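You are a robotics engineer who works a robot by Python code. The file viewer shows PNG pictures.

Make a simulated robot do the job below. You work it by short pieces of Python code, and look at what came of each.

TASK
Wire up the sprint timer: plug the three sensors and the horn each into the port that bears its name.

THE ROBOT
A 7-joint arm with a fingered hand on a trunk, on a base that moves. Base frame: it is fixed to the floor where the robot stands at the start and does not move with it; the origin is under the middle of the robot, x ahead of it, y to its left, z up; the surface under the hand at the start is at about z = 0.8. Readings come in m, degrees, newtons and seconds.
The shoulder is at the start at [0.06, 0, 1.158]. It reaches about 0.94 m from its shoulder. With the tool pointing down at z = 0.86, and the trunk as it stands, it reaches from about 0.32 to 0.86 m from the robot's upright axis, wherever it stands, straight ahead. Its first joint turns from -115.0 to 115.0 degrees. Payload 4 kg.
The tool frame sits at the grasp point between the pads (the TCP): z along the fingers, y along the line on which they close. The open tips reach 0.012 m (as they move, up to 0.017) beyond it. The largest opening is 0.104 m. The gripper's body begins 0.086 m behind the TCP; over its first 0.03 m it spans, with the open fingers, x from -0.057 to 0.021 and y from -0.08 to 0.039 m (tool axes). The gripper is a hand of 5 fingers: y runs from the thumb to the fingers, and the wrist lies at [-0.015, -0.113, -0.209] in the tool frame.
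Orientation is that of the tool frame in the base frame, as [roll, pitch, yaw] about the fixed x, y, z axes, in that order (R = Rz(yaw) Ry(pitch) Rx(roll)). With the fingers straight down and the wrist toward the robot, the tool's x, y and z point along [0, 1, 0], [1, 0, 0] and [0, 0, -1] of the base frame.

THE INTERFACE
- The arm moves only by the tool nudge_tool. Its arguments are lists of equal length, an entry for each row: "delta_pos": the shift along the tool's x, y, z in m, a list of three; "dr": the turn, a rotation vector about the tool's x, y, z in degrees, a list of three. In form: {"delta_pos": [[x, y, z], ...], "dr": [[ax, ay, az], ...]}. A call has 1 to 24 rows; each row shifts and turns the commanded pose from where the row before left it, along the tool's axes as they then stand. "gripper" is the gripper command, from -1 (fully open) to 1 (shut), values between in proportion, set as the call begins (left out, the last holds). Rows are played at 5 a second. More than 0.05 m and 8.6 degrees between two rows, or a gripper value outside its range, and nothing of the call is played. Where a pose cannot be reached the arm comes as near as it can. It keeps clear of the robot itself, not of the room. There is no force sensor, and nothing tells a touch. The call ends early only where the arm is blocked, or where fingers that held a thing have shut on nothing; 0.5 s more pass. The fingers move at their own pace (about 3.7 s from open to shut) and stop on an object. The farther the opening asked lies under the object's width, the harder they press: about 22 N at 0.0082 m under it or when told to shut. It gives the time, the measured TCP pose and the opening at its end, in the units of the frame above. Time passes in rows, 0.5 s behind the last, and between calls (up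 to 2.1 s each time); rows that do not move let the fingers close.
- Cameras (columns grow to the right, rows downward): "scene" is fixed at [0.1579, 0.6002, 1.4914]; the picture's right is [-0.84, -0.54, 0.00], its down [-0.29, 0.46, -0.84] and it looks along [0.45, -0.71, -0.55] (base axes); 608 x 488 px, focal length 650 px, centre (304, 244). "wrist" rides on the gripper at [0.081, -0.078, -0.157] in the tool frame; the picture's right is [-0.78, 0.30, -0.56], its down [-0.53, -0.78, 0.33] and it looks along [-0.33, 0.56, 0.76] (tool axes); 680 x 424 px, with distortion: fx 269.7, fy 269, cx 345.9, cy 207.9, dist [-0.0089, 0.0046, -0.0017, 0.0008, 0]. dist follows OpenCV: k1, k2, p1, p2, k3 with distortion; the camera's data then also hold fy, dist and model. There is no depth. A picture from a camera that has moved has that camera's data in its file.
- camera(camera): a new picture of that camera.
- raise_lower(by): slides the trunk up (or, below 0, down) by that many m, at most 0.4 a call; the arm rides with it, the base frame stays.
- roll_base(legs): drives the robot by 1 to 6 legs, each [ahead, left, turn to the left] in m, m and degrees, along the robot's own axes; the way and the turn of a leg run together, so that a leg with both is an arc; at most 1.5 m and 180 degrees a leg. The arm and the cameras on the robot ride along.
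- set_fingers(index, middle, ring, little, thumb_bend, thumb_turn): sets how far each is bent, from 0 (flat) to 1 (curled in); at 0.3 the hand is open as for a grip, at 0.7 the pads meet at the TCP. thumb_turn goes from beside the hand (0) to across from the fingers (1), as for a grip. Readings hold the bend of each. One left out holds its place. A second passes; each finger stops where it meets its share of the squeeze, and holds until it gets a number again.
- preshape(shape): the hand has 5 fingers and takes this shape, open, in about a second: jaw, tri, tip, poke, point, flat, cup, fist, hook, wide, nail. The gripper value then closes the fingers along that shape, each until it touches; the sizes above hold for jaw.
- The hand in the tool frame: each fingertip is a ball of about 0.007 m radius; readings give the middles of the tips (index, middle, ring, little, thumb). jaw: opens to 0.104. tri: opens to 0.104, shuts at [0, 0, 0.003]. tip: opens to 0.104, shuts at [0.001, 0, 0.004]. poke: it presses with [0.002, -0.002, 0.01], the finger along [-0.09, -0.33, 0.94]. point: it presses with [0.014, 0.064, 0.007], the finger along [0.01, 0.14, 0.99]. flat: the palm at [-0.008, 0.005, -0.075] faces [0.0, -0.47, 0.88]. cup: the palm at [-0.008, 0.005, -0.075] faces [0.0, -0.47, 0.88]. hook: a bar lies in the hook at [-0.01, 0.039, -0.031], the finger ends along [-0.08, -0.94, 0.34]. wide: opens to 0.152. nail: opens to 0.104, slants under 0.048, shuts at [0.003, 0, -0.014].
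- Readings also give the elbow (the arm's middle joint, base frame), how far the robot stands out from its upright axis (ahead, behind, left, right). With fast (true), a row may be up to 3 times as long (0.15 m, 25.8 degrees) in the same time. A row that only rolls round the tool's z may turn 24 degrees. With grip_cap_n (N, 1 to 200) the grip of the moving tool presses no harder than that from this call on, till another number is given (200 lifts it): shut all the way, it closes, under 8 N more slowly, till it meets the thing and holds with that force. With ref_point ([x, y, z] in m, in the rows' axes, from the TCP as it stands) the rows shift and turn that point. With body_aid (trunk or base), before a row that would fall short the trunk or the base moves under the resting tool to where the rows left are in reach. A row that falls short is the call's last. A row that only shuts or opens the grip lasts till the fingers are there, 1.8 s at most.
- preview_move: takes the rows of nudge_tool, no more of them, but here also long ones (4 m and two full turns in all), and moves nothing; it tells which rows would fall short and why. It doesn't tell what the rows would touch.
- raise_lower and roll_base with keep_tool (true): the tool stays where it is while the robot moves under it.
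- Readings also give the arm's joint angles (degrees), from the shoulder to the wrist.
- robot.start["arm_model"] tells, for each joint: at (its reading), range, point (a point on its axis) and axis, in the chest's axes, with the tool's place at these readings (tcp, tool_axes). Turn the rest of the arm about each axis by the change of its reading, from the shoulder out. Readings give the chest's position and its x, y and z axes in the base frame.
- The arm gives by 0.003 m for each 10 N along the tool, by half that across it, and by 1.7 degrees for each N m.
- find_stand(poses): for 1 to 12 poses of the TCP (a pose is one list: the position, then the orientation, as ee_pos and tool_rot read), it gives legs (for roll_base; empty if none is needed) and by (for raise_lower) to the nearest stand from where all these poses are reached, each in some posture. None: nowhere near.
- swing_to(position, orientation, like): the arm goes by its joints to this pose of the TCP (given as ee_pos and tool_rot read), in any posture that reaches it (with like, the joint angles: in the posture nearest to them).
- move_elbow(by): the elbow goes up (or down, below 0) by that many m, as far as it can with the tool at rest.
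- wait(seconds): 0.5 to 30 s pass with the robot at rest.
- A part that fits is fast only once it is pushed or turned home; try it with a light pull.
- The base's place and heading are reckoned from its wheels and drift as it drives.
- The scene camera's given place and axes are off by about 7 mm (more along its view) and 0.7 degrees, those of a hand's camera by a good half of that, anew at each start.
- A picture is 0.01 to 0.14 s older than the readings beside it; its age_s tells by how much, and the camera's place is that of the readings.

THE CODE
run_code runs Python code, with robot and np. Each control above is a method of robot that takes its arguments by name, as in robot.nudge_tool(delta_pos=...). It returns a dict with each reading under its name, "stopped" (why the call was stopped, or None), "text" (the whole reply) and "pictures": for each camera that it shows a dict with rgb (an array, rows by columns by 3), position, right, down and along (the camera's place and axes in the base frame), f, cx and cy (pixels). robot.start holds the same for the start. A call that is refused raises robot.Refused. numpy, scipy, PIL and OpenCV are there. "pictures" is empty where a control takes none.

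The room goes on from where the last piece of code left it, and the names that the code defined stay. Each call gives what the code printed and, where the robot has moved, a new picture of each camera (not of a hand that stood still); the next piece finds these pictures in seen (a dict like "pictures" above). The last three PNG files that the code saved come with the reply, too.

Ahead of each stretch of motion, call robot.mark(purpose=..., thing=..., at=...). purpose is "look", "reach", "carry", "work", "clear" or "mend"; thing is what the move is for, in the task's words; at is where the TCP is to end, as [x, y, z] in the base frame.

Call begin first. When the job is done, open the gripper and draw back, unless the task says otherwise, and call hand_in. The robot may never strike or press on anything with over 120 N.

Request:
begin()

```text
The code runs in /workdir/runs/start0.
clock: 0.0
ee_pos: [0.3837, -0.2882, 1.1472]
tool_rot: [-179.9, 0.0, 90.0]
finger_gap: 0.1036
shape: jaw
bend: [0.3, 0.3, 0.3, 0.3, 0.3, 0.97]
fingertips: [[0.0064, 0.0576, 0.0028], [-0.0113, 0.0591, 0.0039], [-0.0288, 0.0588, 0.0006], [-0.0431, 0.0564, -0.0182], [0.0011, -0.0589, 0.0014]]
joint angles: [80.2, 9.4, 27.6, 106.6, 34.8, 47.2, -73.9]
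elbow: [0.0678, -0.0576, 1.5037]
trunk travel left (down, up): [-0.738, 0.252]
robot x, y, heading: [-0.0006, 0.0006, 0.1]
stands out: [0.46, 0.276, 0.276, 0.358]
chest position: [-0.0008, 0.0004, 1.1575]
chest axes: [[1.0, 0.0, -0.0006], [0.0, 1.0, 0.0002], [0.0006, -0.0002, 1.0]]
at 0 s; pictures: scene, wrist
```

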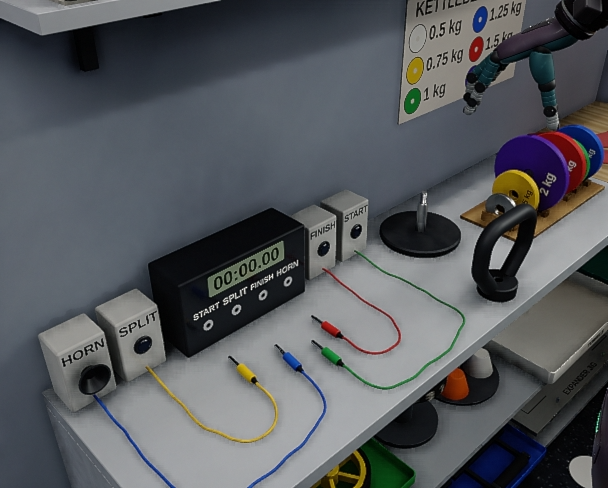

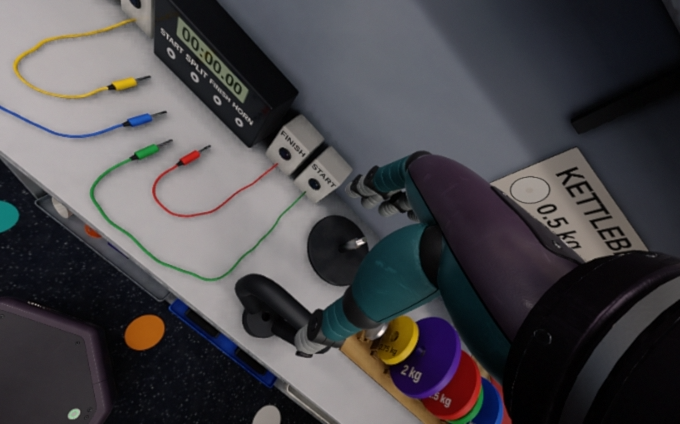

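```python
import cv2, pprint
from PIL import Image
s=robot.start
for k,v in s.items():
    if k=='pictures':
        for c,d in v.items():
            print(c,{a:(b if a!='rgb' else b.shape) for a,b in d.items()})
    else: print(k,v)
sc=s['pictures']['scene']; wr=s['pictures']['wrist']
def crop(p,box,sc_=4,name='c.png'):
    im=Image.fromarray(p['rgb']).crop(box)
    im=im.resize((im.width*sc_,im.height*sc_),Image.LANCZOS); im.save(name)
crop(sc,(140,190,400,400),5,'a.png')
crop(wr,(80,0,360,220),5,'b.png')
```

```text
stopped None
text clock: 0.0
ee_pos: [0.3837, -0.2882, 1.1472]
tool_rot: [-179.9, 0.0, 90.0]
finger_gap: 0.1036
shape: jaw
bend: [0.3, 0.3, 0.3, 0.3, 0.3, 0.97]
fingertips: [[0.0064, 0.0576, 0.0028], [-0.0113, 0.0591, 0.0039], [-0.0288, 0.0588, 0.0006], [-0.0431, 0.0564, -0.0182], [0.0011, -0.0589, 0.0014]]
joint angles: [80.2, 9.4, 27.6, 106.6, 34.8, 47.2, -73.9]
elbow: [0.0678, -0.0576, 1.5037]
trunk travel left (down, up): [-0.738, 0.252]
robot x, y, heading: [-0.0006, 0.0006, 0.1]
stands out: [0.46, 0.276, 0.276, 0.358]
chest position: [-0.0008, 0.0004, 1.1575]
chest axes: [[1.0, 0.0, -0.0006], [0.0, 1.0, 0.0002], [0.0006, -0.0002, 1.0]]
clock 0.0
ee_pos [0.3837, -0.2882, 1.1472]
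tool_rot [-179.9, 0.0, 90.0]
finger_gap 0.1036
shape jaw
bend [0.3, 0.3, 0.3, 0.3, 0.3, 0.97]
fingertips [[0.0064, 0.0576, 0.0028], [-0.0113, 0.0591, 0.0039], [-0.0288, 0.0588, 0.0006], [-0.0431, 0.0564, -0.0182], [0.0011, -0.0589, 0.0014]]
joint angles [80.2, 9.4, 27.6, 106.6, 34.8, 47.2, -73.9]
elbow [0.0678, -0.0576, 1.5037]
trunk travel left (down, up) [-0.738, 0.252]
robot x, y, heading [-0.0006, 0.0006, 0.1]
stands out [0.46, 0.276, 0.276, 0.358]
chest position [-0.0008, 0.0004, 1.1575]
chest axes [[1.0, 0.0, -0.0006], [0.0, 1.0, 0.0002], [0.0006, -0.0002, 1.0]]
scene {'position': array([0.1579, 0.6002, 1.4914]), 'right': array([-0.8433, -0.5374,  0.    ]), 'down': array([-0.2929,  0.4597, -0.8384]), 'along': array([ 0.4506, -0.707 , -0.5451]), 'f': 650.4, 'cx': 304.0, 'cy': 244.0, 'age_s': 0.071, 'rgb': (488, 608, 3)}
wrist {'position': array([ 0.3055, -0.2086,  1.3029]), 'right': array([ 0.2962, -0.776 ,  0.5568]), 'down': array([-0.7761, -0.5353, -0.3331]), 'along': array([ 0.5566, -0.3335, -0.7609]), 'f': 269.7, 'cx': 345.9, 'cy': 207.9, 'fy': 269.0, 'dist': array([-0.0089,  0.0046, -0.0017,  0.0008,  0.    ]), 'model': 'radial', 'age_s': 0.032, 'rgb': (424, 680, 3)}
arm_model {'at': [80.24, 9.44, 27.55, 106.58, 34.79, 47.17, -73.93], 'range': [[-112.0, 112.0], [-18.0, 155.0], [-147.0, 147.0], [2.0, 152.0], [-164.0, 164.0], [-115.0, 115.0], [-172.0, 172.0]], 'point': [[0.0594, 0.0002, -0.0999], [0.0593, 0.0002, 0.0001], [0.0622, -0.0167, 0.1037], [0.0689, -0.0563, 0.3454], [0.1329, -0.1352, 0.2983], [0.2689, -0.303, 0.1983], [0.311, -0.303, 0.1424]], 'axis': [[0.0006, -0.0002, -1.0], [0.9855, 0.1696, 0.0005], [0.0273, -0.1615, 0.9865], [0.7963, 0.6001, 0.0762], [0.5714, -0.7048, -0.4205], [0.7673, 0.2769, 0.5784], [0.602, -0.0002, -0.7985]], 'slides': [False, False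, False, False, False, False, False], 'tcp': [0.3824, -0.288, -0.0109], 'tool_axes': [[0.0001, 1.0, -0.0002], [1.0, -0.0001, 0.0003], [0.0003, -0.0002, -1.0]]}
at 0 s; pictures: a.png, b.png
```

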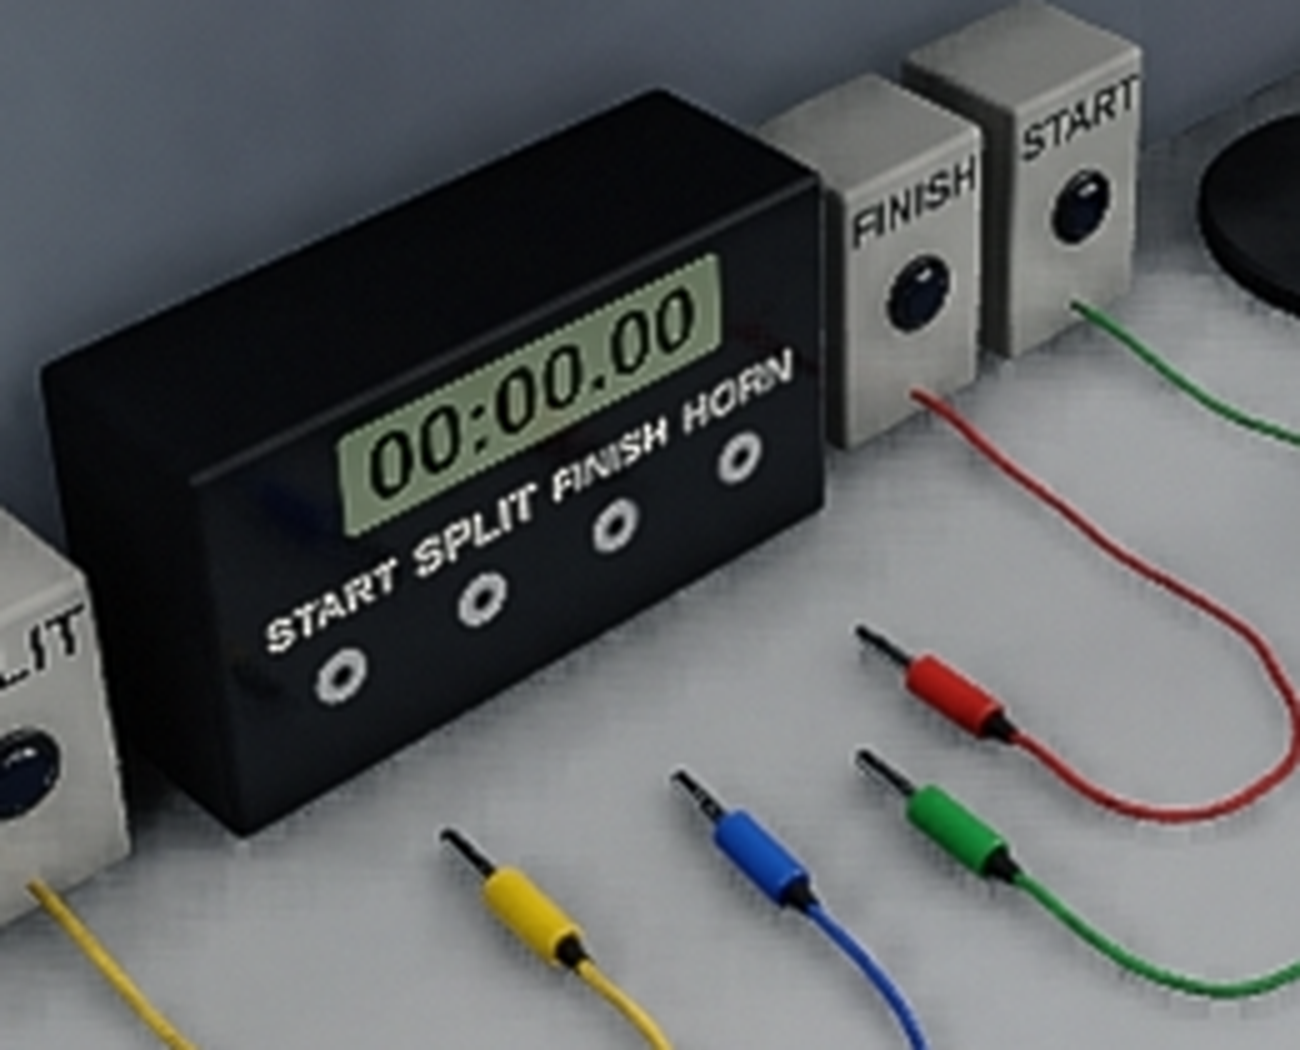

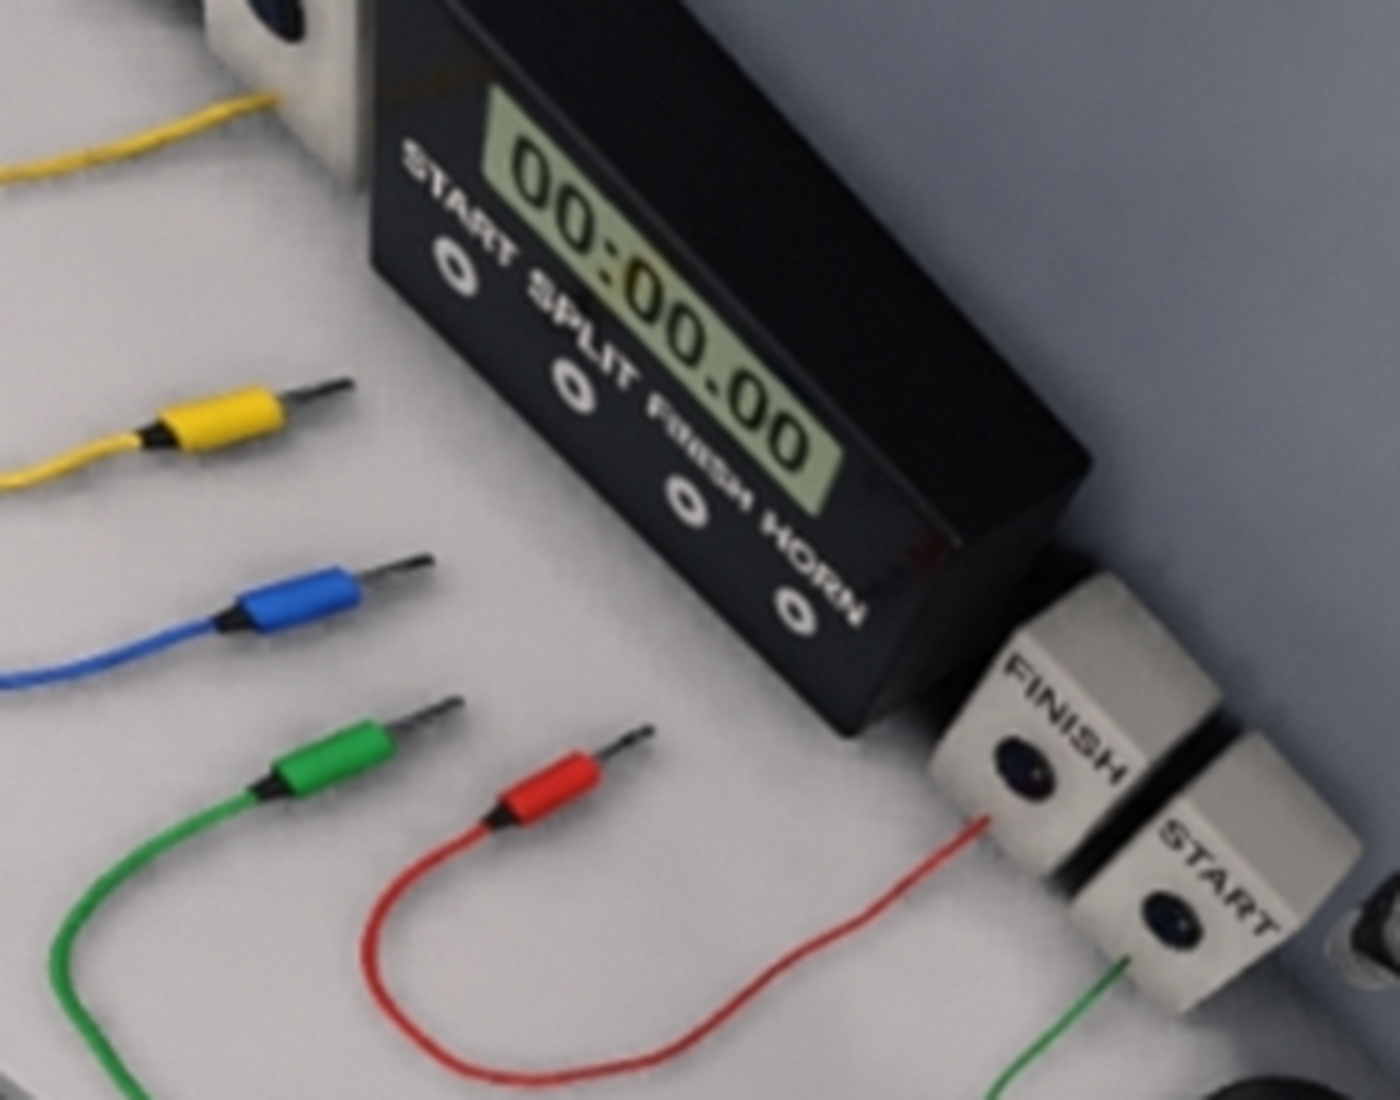

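```python
from scipy.spatial.transform import Rotation as Rot
np.set_printoptions(precision=4,suppress=True,linewidth=150)
def KD(p):
    K=np.array([[p['f'],0,p['cx']],[0,p.get('fy',p['f']),p['cy']],[0,0,1.]])
    return K,np.array(p.get('dist',np.zeros(5)),float)
def RC(p):
    M=np.array([p['right'],p['down'],p['along']],float).T
    u,_,vt=np.linalg.svd(M); return u@vt
def ray(p,uv):
    K,D=KD(p)
    n=cv2.undistortPoints(np.array([[uv]],float),K,D)[0,0]
    d=RC(p)@np.array([n[0],n[1],1]); return np.array(p['position'],float),d/np.linalg.norm(d)
def proj(p,X):
    K,D=KD(p); X=np.atleast_2d(X).astype(float)
    Xc=(X-p['position'])@RC(p)
    return cv2.projectPoints(Xc,np.zeros(3),np.zeros(3),K,D)[0][:,0]
def tri(obs):
    A=np.zeros((3,3));b=np.zeros(3);rs=[ray(p,uv) for p,uv in obs]
    for o,d in rs:
        M=np.eye(3)-np.outer(d,d);A+=M;b+=M@o
    X=np.linalg.solve(A,b)
    return X,[round(float(np.linalg.norm(np.cross(X-o,d))),4) for o,d in rs]
def onz(p,uv,z):
    o,d=ray(p,uv); return o+d*(z-o[2])/d[2]
A=lambda x,y:(140+x/5-.5,190+y/5-.5)
B=lambda x,y:(80+x/5-.5,y/5-.5)
pts0={'pS':(A(341,676),B(456,266)),'pSp':(A(482,599),B(574,386)),'pF':(A(616,525),B(687,501)),'pH':(A(739,458),B(795,611)),
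'ytip':(A(444,832),B(354,384)),'btip':(A(675,773),B(433,560)),'gtip':(A(860,753),B(464,702)),'rtip':(A(858,629),B(653,731)),
'ybody':(A(531,912),B(222,419)),'bbody':(A(760,856),B(299,600)),'gbody':(A(956,830),B(334,759)),'rbody':(A(953,694),B(550,789)),
'yend':(A(582,965),B(138,440)),'bend':(A(810,905),B(215,625)),'gend':(A(1015,876),B(250,795)),'rend':(A(1012,735),B(486,826)),
'cornerBL':(A(245,837),B(372,265)),'cornerBR':(A(825,508),B(848,738)),'cornerTR':(A(820,175),B(958,543)),'cornerTRback':(A(660,88),B(1094,462)),
'redroot':(A(913,393),B(990,818)),'greenroot':(A(1073,304),B(1128,959))}
for k,(a,b) in pts0.items():
    print(k,*tri([(sc,a),(wr,b)]))
```

```text
pS [0.7013 0.0281 0.8429] [0.0037, 0.0037]
pSp [ 0.6878 -0.0252  0.843 ] [0.0038, 0.0038]
pF [ 0.6738 -0.0787  0.8438] [0.0039, 0.0039]
pH [ 0.6607 -0.1315  0.8434] [0.004, 0.004]
ytip [0.6587 0.0355 0.805 ] [0.0037, 0.0037]
btip [ 0.6136 -0.024   0.8055] [0.0035, 0.0035]
gtip [ 0.5705 -0.0636  0.805 ] [0.0041, 0.0041]
rtip [ 0.6032 -0.1152  0.8055] [0.0039, 0.0039]
ybody [0.6145 0.0498 0.8056] [0.0033, 0.0033]
bbody [ 0.5704 -0.0069  0.8055] [0.0035, 0.0035]
gbody [ 0.5264 -0.0489  0.8052] [0.0037, 0.0037]
rbody [ 0.5592 -0.1028  0.806 ] [0.0036, 0.0036]
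yend [0.5895 0.0587 0.8049] [0.0035, 0.0035]
bend [0.546  0.0029 0.8056] [0.0033, 0.0033]
gend [ 0.5007 -0.0403  0.8058] [0.0035, 0.0035]
rend [ 0.5336 -0.0959  0.8057] [0.0039, 0.0039]
cornerBL [0.7129 0.0661 0.8004] [0.0041, 0.0041]
cornerBR [ 0.653  -0.1712  0.8014] [0.0055, 0.0055]
cornerTR [ 0.653  -0.1714  0.9369] [0.0034, 0.0034]
cornerTRback [ 0.7302 -0.1909  0.9365] [0.003, 0.003]
redroot [ 0.6552 -0.236   0.8105] [0.0044, 0.0044]
greenroot [ 0.6335 -0.3171  0.8117] [0.0044, 0.0044]
at 0 s; pictures: none, as the robot has not moved
```

```python
P0={k:tri([(sc,a),(wr,b)])[0] for k,(a,b) in pts0.items()}
u=P0['pS']-P0['pH'];u[2]=0;u/=np.linalg.norm(u);n=np.array([u[1],-u[0],0]);print(u,n,np.degrees(np.arctan2(n[1],n[0])))
def un(X): d=np.array(X)-P0['pS'];return np.array([d@u,d@n,X[2]])
print('wall/table',un(onz(sc,(385,212),.8)),un(onz(sc,(480,161),.8)))
print('front edge',un(onz(sc,(310,478),.8)),un(onz(sc,(600,243),.8)))
def onn(p,uv,nn):
    o,d=ray(p,uv); t=(nn-(o-P0['pS'])@n)/(d@n); return o+d*t
for uv in [(88,69),(85,30),(250,0),(45,33)]:
    print(uv,[un(onn(sc,uv,nn)) for nn in (0.11,0,-0.1)])
for uv in [(575,125),(680,75),(600,0)]:
    print(uv,[un(onn(wr,uv,nn)) for nn in (0.11,0,-0.1)])
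crop(sc,(440,0,608,150),6,'a.png')
crop(wr,(270,120,560,380),4,'b.png')
crop(sc,(0,0,304,120),4,'c.png')
def Rof(r): return Rot.from_euler('xyz',r['tool_rot'],degrees=True).as_matrix()
def Rtool(yaw,tilt=0,roll=0):
    # x toward yaw; tilt>0 leans hand back from timer ; roll about plug axis
    return (Rot.from_euler('z',yaw,degrees=True)*Rot.from_euler('x',roll,degrees=True)*Rot.from_euler('y',-tilt,degrees=True)*Rot.from_euler('x',180,degrees=True)).as_matrix()
def rows(p0,R0,poses):
    dp=[];dr=[]
    for p,R in poses:
        dp.append((R0.T@(np.array(p)-p0)).tolist()); dr.append(Rot.from_matrix(R0.T@R).as_rotvec(degrees=True).tolist()); p0=np.array(p);R0=R
    return dp,dr
p0=np.array(s['ee_pos']);R0=Rof(s)
for tilt in (0,15):
    dp,dr=rows(p0,R0,[((0.61,0.05,0.9),Rtool(-18,tilt)),((0.61,0.05,0.812),Rtool(-18,tilt)),((0.665,-0.02,0.85),Rtool(-14,tilt)),((0.52,-0.05,0.812),Rtool(-18,tilt)),((0.68,0.035,0.85),Rtool(-14,tilt)),((0.55,-0.1,0.812),Rtool(-16,tilt)),((0.64,-0.125,0.85),Rtool(-14,tilt))])
    print(robot.preview_move(delta_pos=dp,dr=dr))
```

```text
[0.2463 0.9692 0.    ] [ 0.9692 -0.2463  0.    ] -14.260823600076742
wall/table [-0.5171  0.0804  0.8   ] [-0.872   0.0839  0.8   ]
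front edge [ 0.0559 -0.2906  0.8   ] [-0.7318 -0.2865  0.8   ]
(88, 69) [array([0.0646, 0.11  , 1.2286]), array([ 0.115 , -0.    ,  1.2657]), array([ 0.1607, -0.1   ,  1.2995])]
(85, 30) [array([0.0592, 0.11  , 1.2761]), array([ 0.1104, -0.    ,  1.3065]), array([ 0.1568, -0.1   ,  1.3342])]
(250, 0) [array([-0.2019,  0.11  ,  1.2719]), array([-0.1138,  0.    ,  1.3029]), array([-0.0338, -0.1   ,  1.3312])]
(45, 33) [array([0.1094, 0.11  , 1.2817]), array([0.1534, 0.    , 1.3113]), array([ 0.1934, -0.1   ,  1.3383])]
(575, 125) [array([-0.5217,  0.11  ,  1.2368]), array([-0.4725,  0.    ,  1.2535]), array([-0.4277, -0.1   ,  1.2687])]
(680, 75) [array([-0.5212,  0.11  ,  1.3287]), array([-0.4721,  0.    ,  1.3222]), array([-0.4275, -0.1   ,  1.3162])]
(600, 0) [array([-0.4051,  0.11  ,  1.3082]), array([-0.3854,  0.    ,  1.3069]), array([-0.3674, -0.1   ,  1.3057])]
{'stopped': None, 'text': 'every row is in reach\nfingertips at the last pose, as now bent (base frame): [[0.632, -0.183, 0.847], [0.615, -0.18, 0.846], [0.598, -0.176, 0.85], [0.584, -0.17, 0.869], [0.654, -0.068, 0.848]]', 'every row is in reach': '', 'fingertips at the last pose, as now bent (base frame)': [[0.632, -0.183, 0.847], [0.615, -0.18, 0.846], [0.598, -0.176, 0.85], [0.584, -0.17, 0.869], [0.654, -0.068, 0.848]], 'pictures': {}}
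{'stopped': None, 'text': 'every row is in reach\nfingertips at the last pose, as now bent (base frame): [[0.632, -0.183, 0.848], [0.616, -0.18, 0.843], [0.599, -0.176, 0.842], [0.581, -0.169, 0.857], [0.655, -0.068, 0.848]]', 'every row is in reach': '', 'fingertips at the last pose, as now bent (base frame)': [[0.632, -0.183, 0.848], [0.616, -0.18, 0.843], [0.599, -0.176, 0.842], [0.581, -0.169, 0.857], [0.655, -0.068, 0.848]], 'pictures': {}}
at 0 s; pictures: scene, wrist, a.png, b.png, c.png
```

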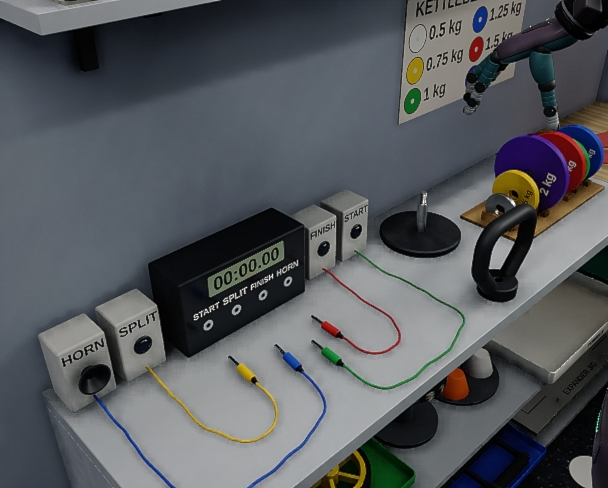

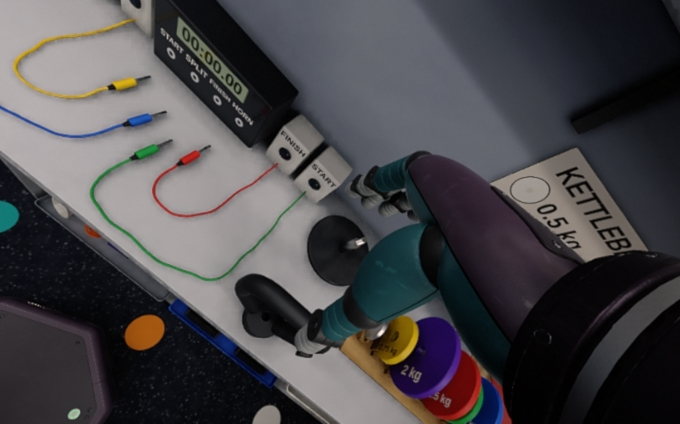

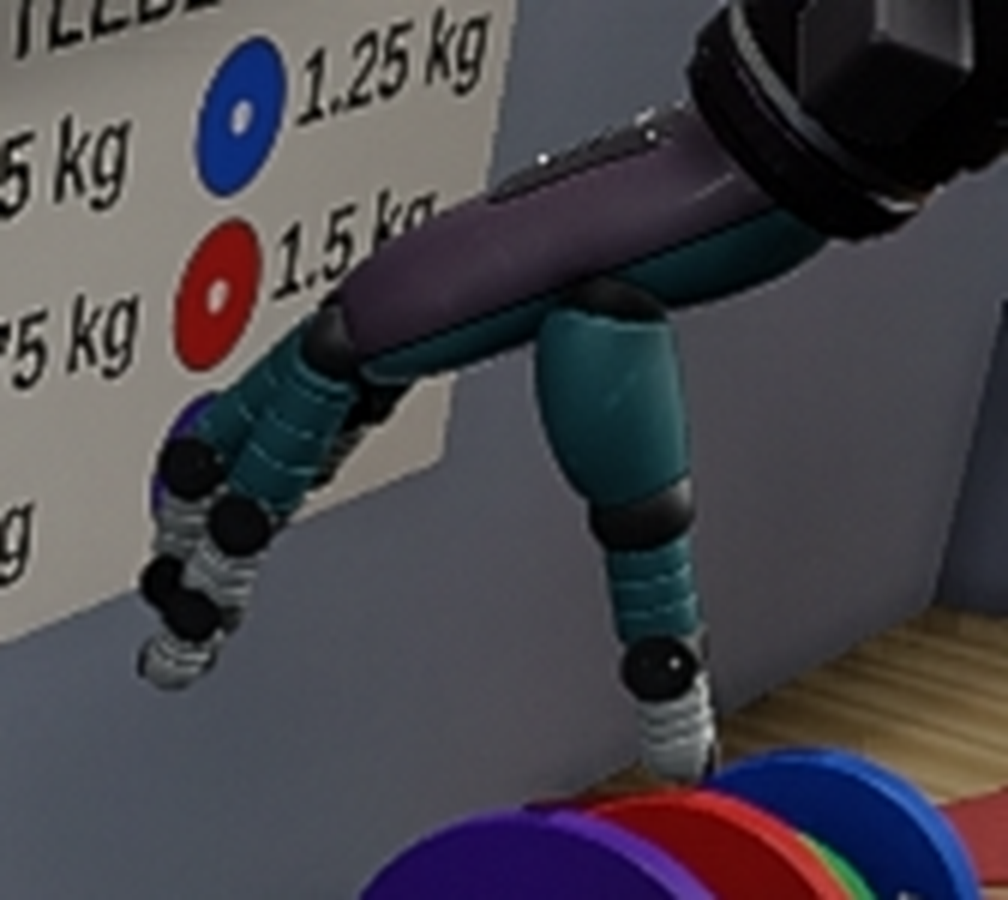

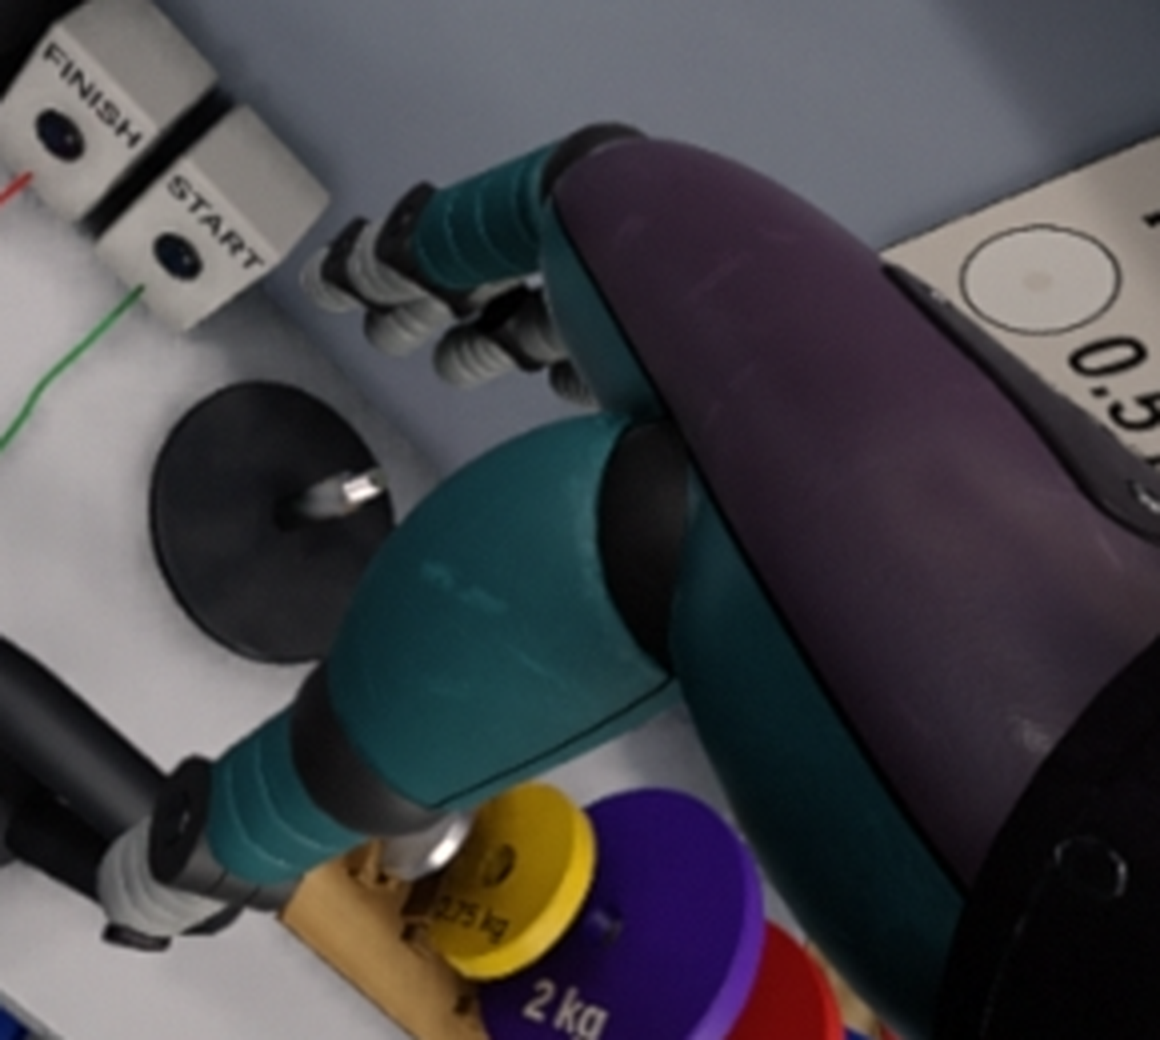

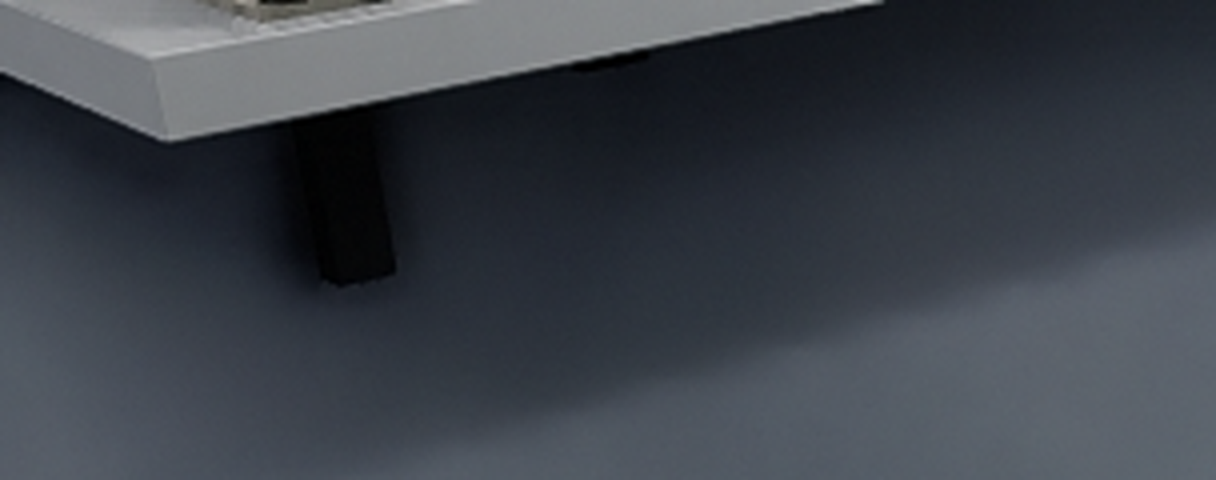

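```python
from scipy.spatial.transform import Slerp
cmd={'p':np.array(s['ee_pos']),'R':Rof(s)}
log=[]
def rec(r,tag):
    pics=r.get('pictures') or {}
    if 'wrist' not in pics: pics['wrist']=robot.camera(camera='wrist')['pictures']['wrist']
    if 'scene' not in pics: pics['scene']=robot.camera(camera='scene')['pictures']['scene']
    e=dict(tag=tag,r=r,w=pics['wrist'],s=pics['scene'],p=np.array(r['ee_pos']),R=Rof(r),cp=cmd['p'].copy(),cR=cmd['R'].copy());log.append(e)
    print(len(log)-1,tag,'stopped',r['stopped'],'pos',r['ee_pos'],'cmd',cmd['p'],'rot',r['tool_rot'],'cmdrot',Rot.from_matrix(cmd['R']).as_euler('xyz',degrees=True).round(2),'gap',r['finger_gap'],'t',r['clock'])
    return e
def play(poses,**kw):
    dp,dr=rows(cmd['p'],cmd['R'],poses)
    r=robot.nudge_tool(delta_pos=dp,dr=dr,**kw)
    cmd['p']=np.array(poses[-1][0],float);cmd['R']=poses[-1][1]
    return r
def seg(p0,R0,p1,R1,N,ease=True):
    sl=Slerp([0,1],Rot.from_matrix([R0,R1]));out=[]
    for i in range(1,N+1):
        t=i/N
        if ease: t=0.5*t+0.5*(t*t*(3-2*t))
        out.append((np.array(p0)+(np.array(p1)-p0)*t,sl(t).as_matrix()))
    return out
def go(p,R=None,N=5,**kw):
    R=cmd['R'] if R is None else R
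    return play(seg(cmd['p'],cmd['R'],p,R,N),**kw)
rec(s,'start')
hov=np.array([0.603,0.053,0.875]);Rh=Rtool(-18.5,4)
robot.mark(purpose='reach',thing='plug of the SPLIT sensor',at=[0.61,0.051,0.812])
r=robot.preshape(shape='tri');print(r['text'])
p0=cmd['p'].copy();R0=cmd['R'].copy()
sl=Slerp([0,1],Rot.from_matrix([R0,Rh]))
r=go(p0+(hov-p0)*0.62,sl(0.62).as_matrix(),N=12,gripper=0.3)
e=rec(r,'way1');print(r['text'])
```

```text
0 start stopped None pos [0.3837, -0.2882, 1.1472] cmd [ 0.3837 -0.2882  1.1472] rot [-179.9, 0.0, 90.0] cmdrot [-179.9    0.    90. ] gap 0.1036 t 0.0
clock: 0.9
ee_pos: [0.3836, -0.2882, 1.1472]
tool_rot: [-180.0, 0.0, 90.0]
finger_gap: 0.1022
shape: tri
bend: [0.31, 0.3, 0.92, 0.92, 0.3, 0.97]
fingertips: [[0.0096, 0.058, 0.0036], [-0.0081, 0.0591, 0.0046], [-0.0244, -0.0081, -0.0508], [-0.0363, -0.0086, -0.056], [0.0011, -0.0589, 0.0014]]
joint angles: [80.2, 9.4, 27.6, 106.6, 34.8, 47.2, -73.9]
elbow: [0.0678, -0.0576, 1.5037]
trunk travel left (down, up): [-0.738, 0.252]
robot x, y, heading: [-0.0006, 0.0006, 0.1]
stands out: [0.46, 0.276, 0.276, 0.358]
chest position: [-0.0009, 0.0004, 1.1575]
chest axes: [[1.0, 0.0, -0.0005], [0.0, 1.0, 0.0002], [0.0005, -0.0002, 1.0]]
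1 way1 stopped None pos [0.5194, -0.0764, 0.9768] cmd [ 0.5197 -0.0767  0.9784] rot [179.1, -2.8, 22.8] cmdrot [179.07  -2.53  22.77] gap 0.0364 t 4.7
clock: 4.7
ee_pos: [0.5194, -0.0764, 0.9768]
tool_rot: [179.1, -2.8, 22.8]
finger_gap: 0.0364
shape: tri
bend: [0.56, 0.56, 0.95, 0.96, 0.56, 1.0]
fingertips: [[0.0092, 0.0248, 0.0043], [-0.0092, 0.0247, 0.0041], [-0.0243, -0.0065, -0.0557], [-0.0358, -0.0082, -0.0619], [0.0003, -0.0271, 0.0024]]
joint angles: [-17.5, 31.2, -17.5, 111.9, -52.0, 33.3, 115.2]
elbow: [0.2325, 0.0542, 1.4569]
joints allow a turn about the tool's z of: [150.0, -30.0]
trunk travel left (down, up): [-0.738, 0.252]
robot x, y, heading: [-0.0006, 0.0006, 0.1]
stands out: [0.556, 0.276, 0.276, 0.276]
chest position: [0.0016, 0.0009, 1.1572]
chest axes: [[1.0, 0.0, -0.0014], [0.0, 1.0, -0.0008], [0.0014, 0.0008, 1.0]]
at 5 s; pictures: scene, wrist
```

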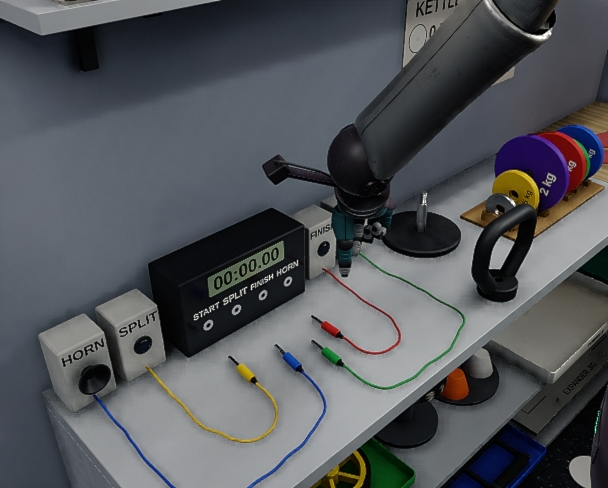

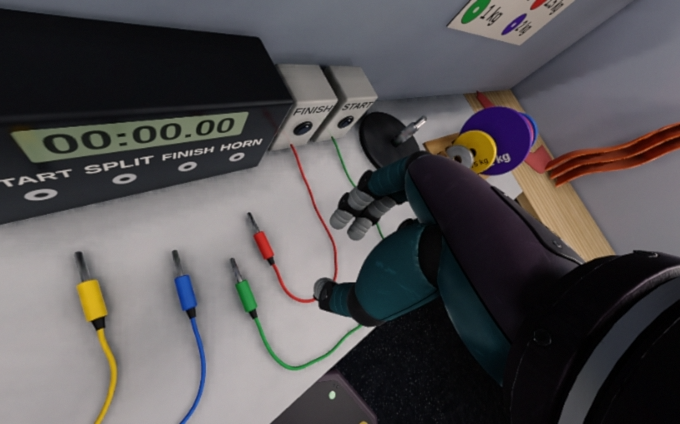

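```python
def avg(cam,N=6):
    ps=[robot.camera(camera=cam)['pictures'][cam] for _ in range(N)]
    q=dict(ps[-1]);q['rgb']=np.clip(np.mean([p['rgb'].astype(float) for p in ps],0)+.5,0,255).astype(np.uint8);return q
def upd(e):
    e['w']=avg('wrist');e['s']=avg('scene')
upd(log[1])
r=go(p0+(hov-p0)*0.82,sl(0.85).as_matrix(),N=5)
e=rec(r,'way2');upd(e);print(r['joint angles'])
r=go(hov,Rh,N=5)
e=rec(r,'hoverY');upd(e);print(r['text'])
```

```text
2 way2 stopped None pos [0.5634, -0.0082, 0.9244] cmd [ 0.5635 -0.0084  0.924 ] rot [179.3, -3.6, -2.3] cmdrot [179.51  -3.5   -2.2 ] gap 0.0364 t 6.8
[-22.4, 48.5, -13.6, 90.8, -34.0, 54.2, 129.4]
3 hoverY stopped None pos [0.6049, 0.0518, 0.877] cmd [0.603 0.053 0.875] rot [179.9, -4.2, -18.5] cmdrot [180.   -4.  -18.5] gap 0.0364 t 8.2
clock: 8.2
ee_pos: [0.6049, 0.0518, 0.877]
tool_rot: [179.9, -4.2, -18.5]
finger_gap: 0.0364
shape: tri
bend: [0.56, 0.56, 0.95, 0.96, 0.56, 1.0]
fingertips: [[0.0092, 0.0248, 0.0043], [-0.0098, 0.027, 0.0036], [-0.0243, -0.0065, -0.0557], [-0.0358, -0.0082, -0.0619], [0.0003, -0.0271, 0.0024]]
joint angles: [-22.8, 63.4, -10.3, 68.4, -24.1, 70.0, 139.2]
elbow: [0.3481, 0.1217, 1.3133]
joints allow a turn about the tool's z of: [60.0, -80.0]
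trunk travel left (down, up): [-0.738, 0.252]
robot x, y, heading: [-0.0006, 0.0006, 0.1]
stands out: [0.67, 0.276, 0.276, 0.276]
chest position: [0.0038, 0.0018, 1.1574]
chest axes: [[1.0, 0.0, -0.0021], [0.0, 1.0, -0.0014], [0.0021, 0.0014, 1.0]]
at 8 s; pictures: scene, wrist
```

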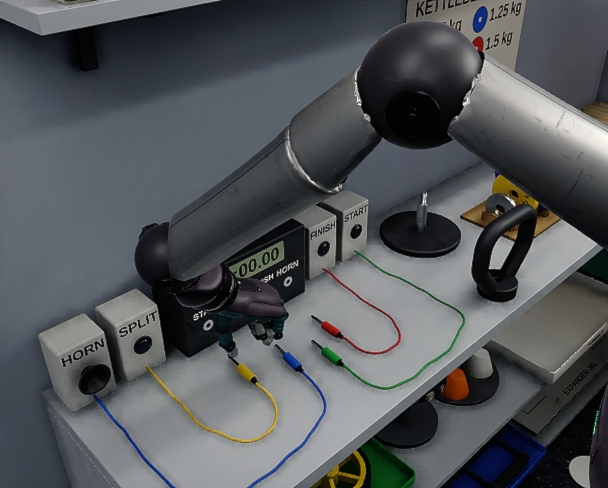

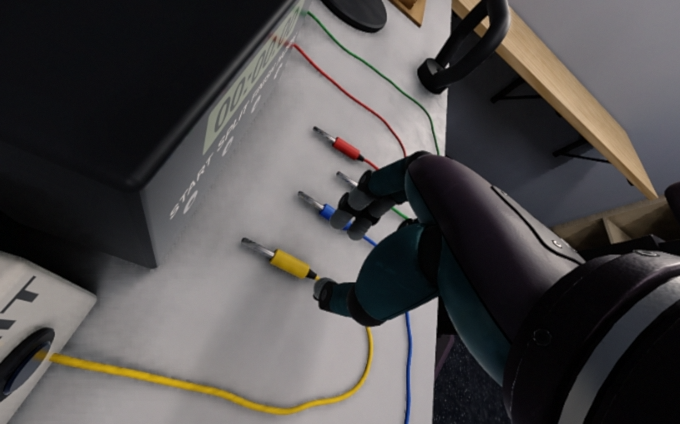

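```python
r=robot.camera(camera='wrist');print(r['text'])
for e in log:
    Rc=RC(e['w']);print(e['tag'],e['R'].T@(e['w']['position']-e['p']),(e['R'].T@Rc).T.ravel(), e['w']['position'])
print(seen['wrist']['position'],r['pictures']['wrist']['position'])
crop(log[1]['w'],(0,60,400,360),4,'a.png')
crop(log[2]['w'],(40,20,440,320),4,'b.png')
crop(log[3]['w'],(100,0,500,320),4,'c.png')
```

```text
taken
start [ 0.0796 -0.0785 -0.1556] [-0.776   0.2953 -0.5573 -0.5353 -0.7756  0.3345 -0.3335  0.5579  0.7599] [ 0.3055 -0.2086  1.3029]
way1 [ 0.0809 -0.0782 -0.158 ] [-0.7759  0.2958 -0.5572 -0.5345 -0.7775  0.3315 -0.3352  0.555   0.7613] [0.5556 0.0263 1.1373]
way2 [ 0.0813 -0.0783 -0.158 ] [-0.7752  0.2951 -0.5585 -0.5352 -0.7766  0.3325 -0.3356  0.5567  0.7599] [0.6378 0.0691 1.0862]
hoverY [ 0.0795 -0.0773 -0.1572] [-0.7769  0.2959 -0.5558 -0.5339 -0.7775  0.3323 -0.3338  0.5549  0.762 ] [0.6938 0.1039 1.0395]
[0.6938 0.1039 1.0395] [0.6938 0.1039 1.0395]
at 8 s; pictures: a.png, b.png, c.png
```

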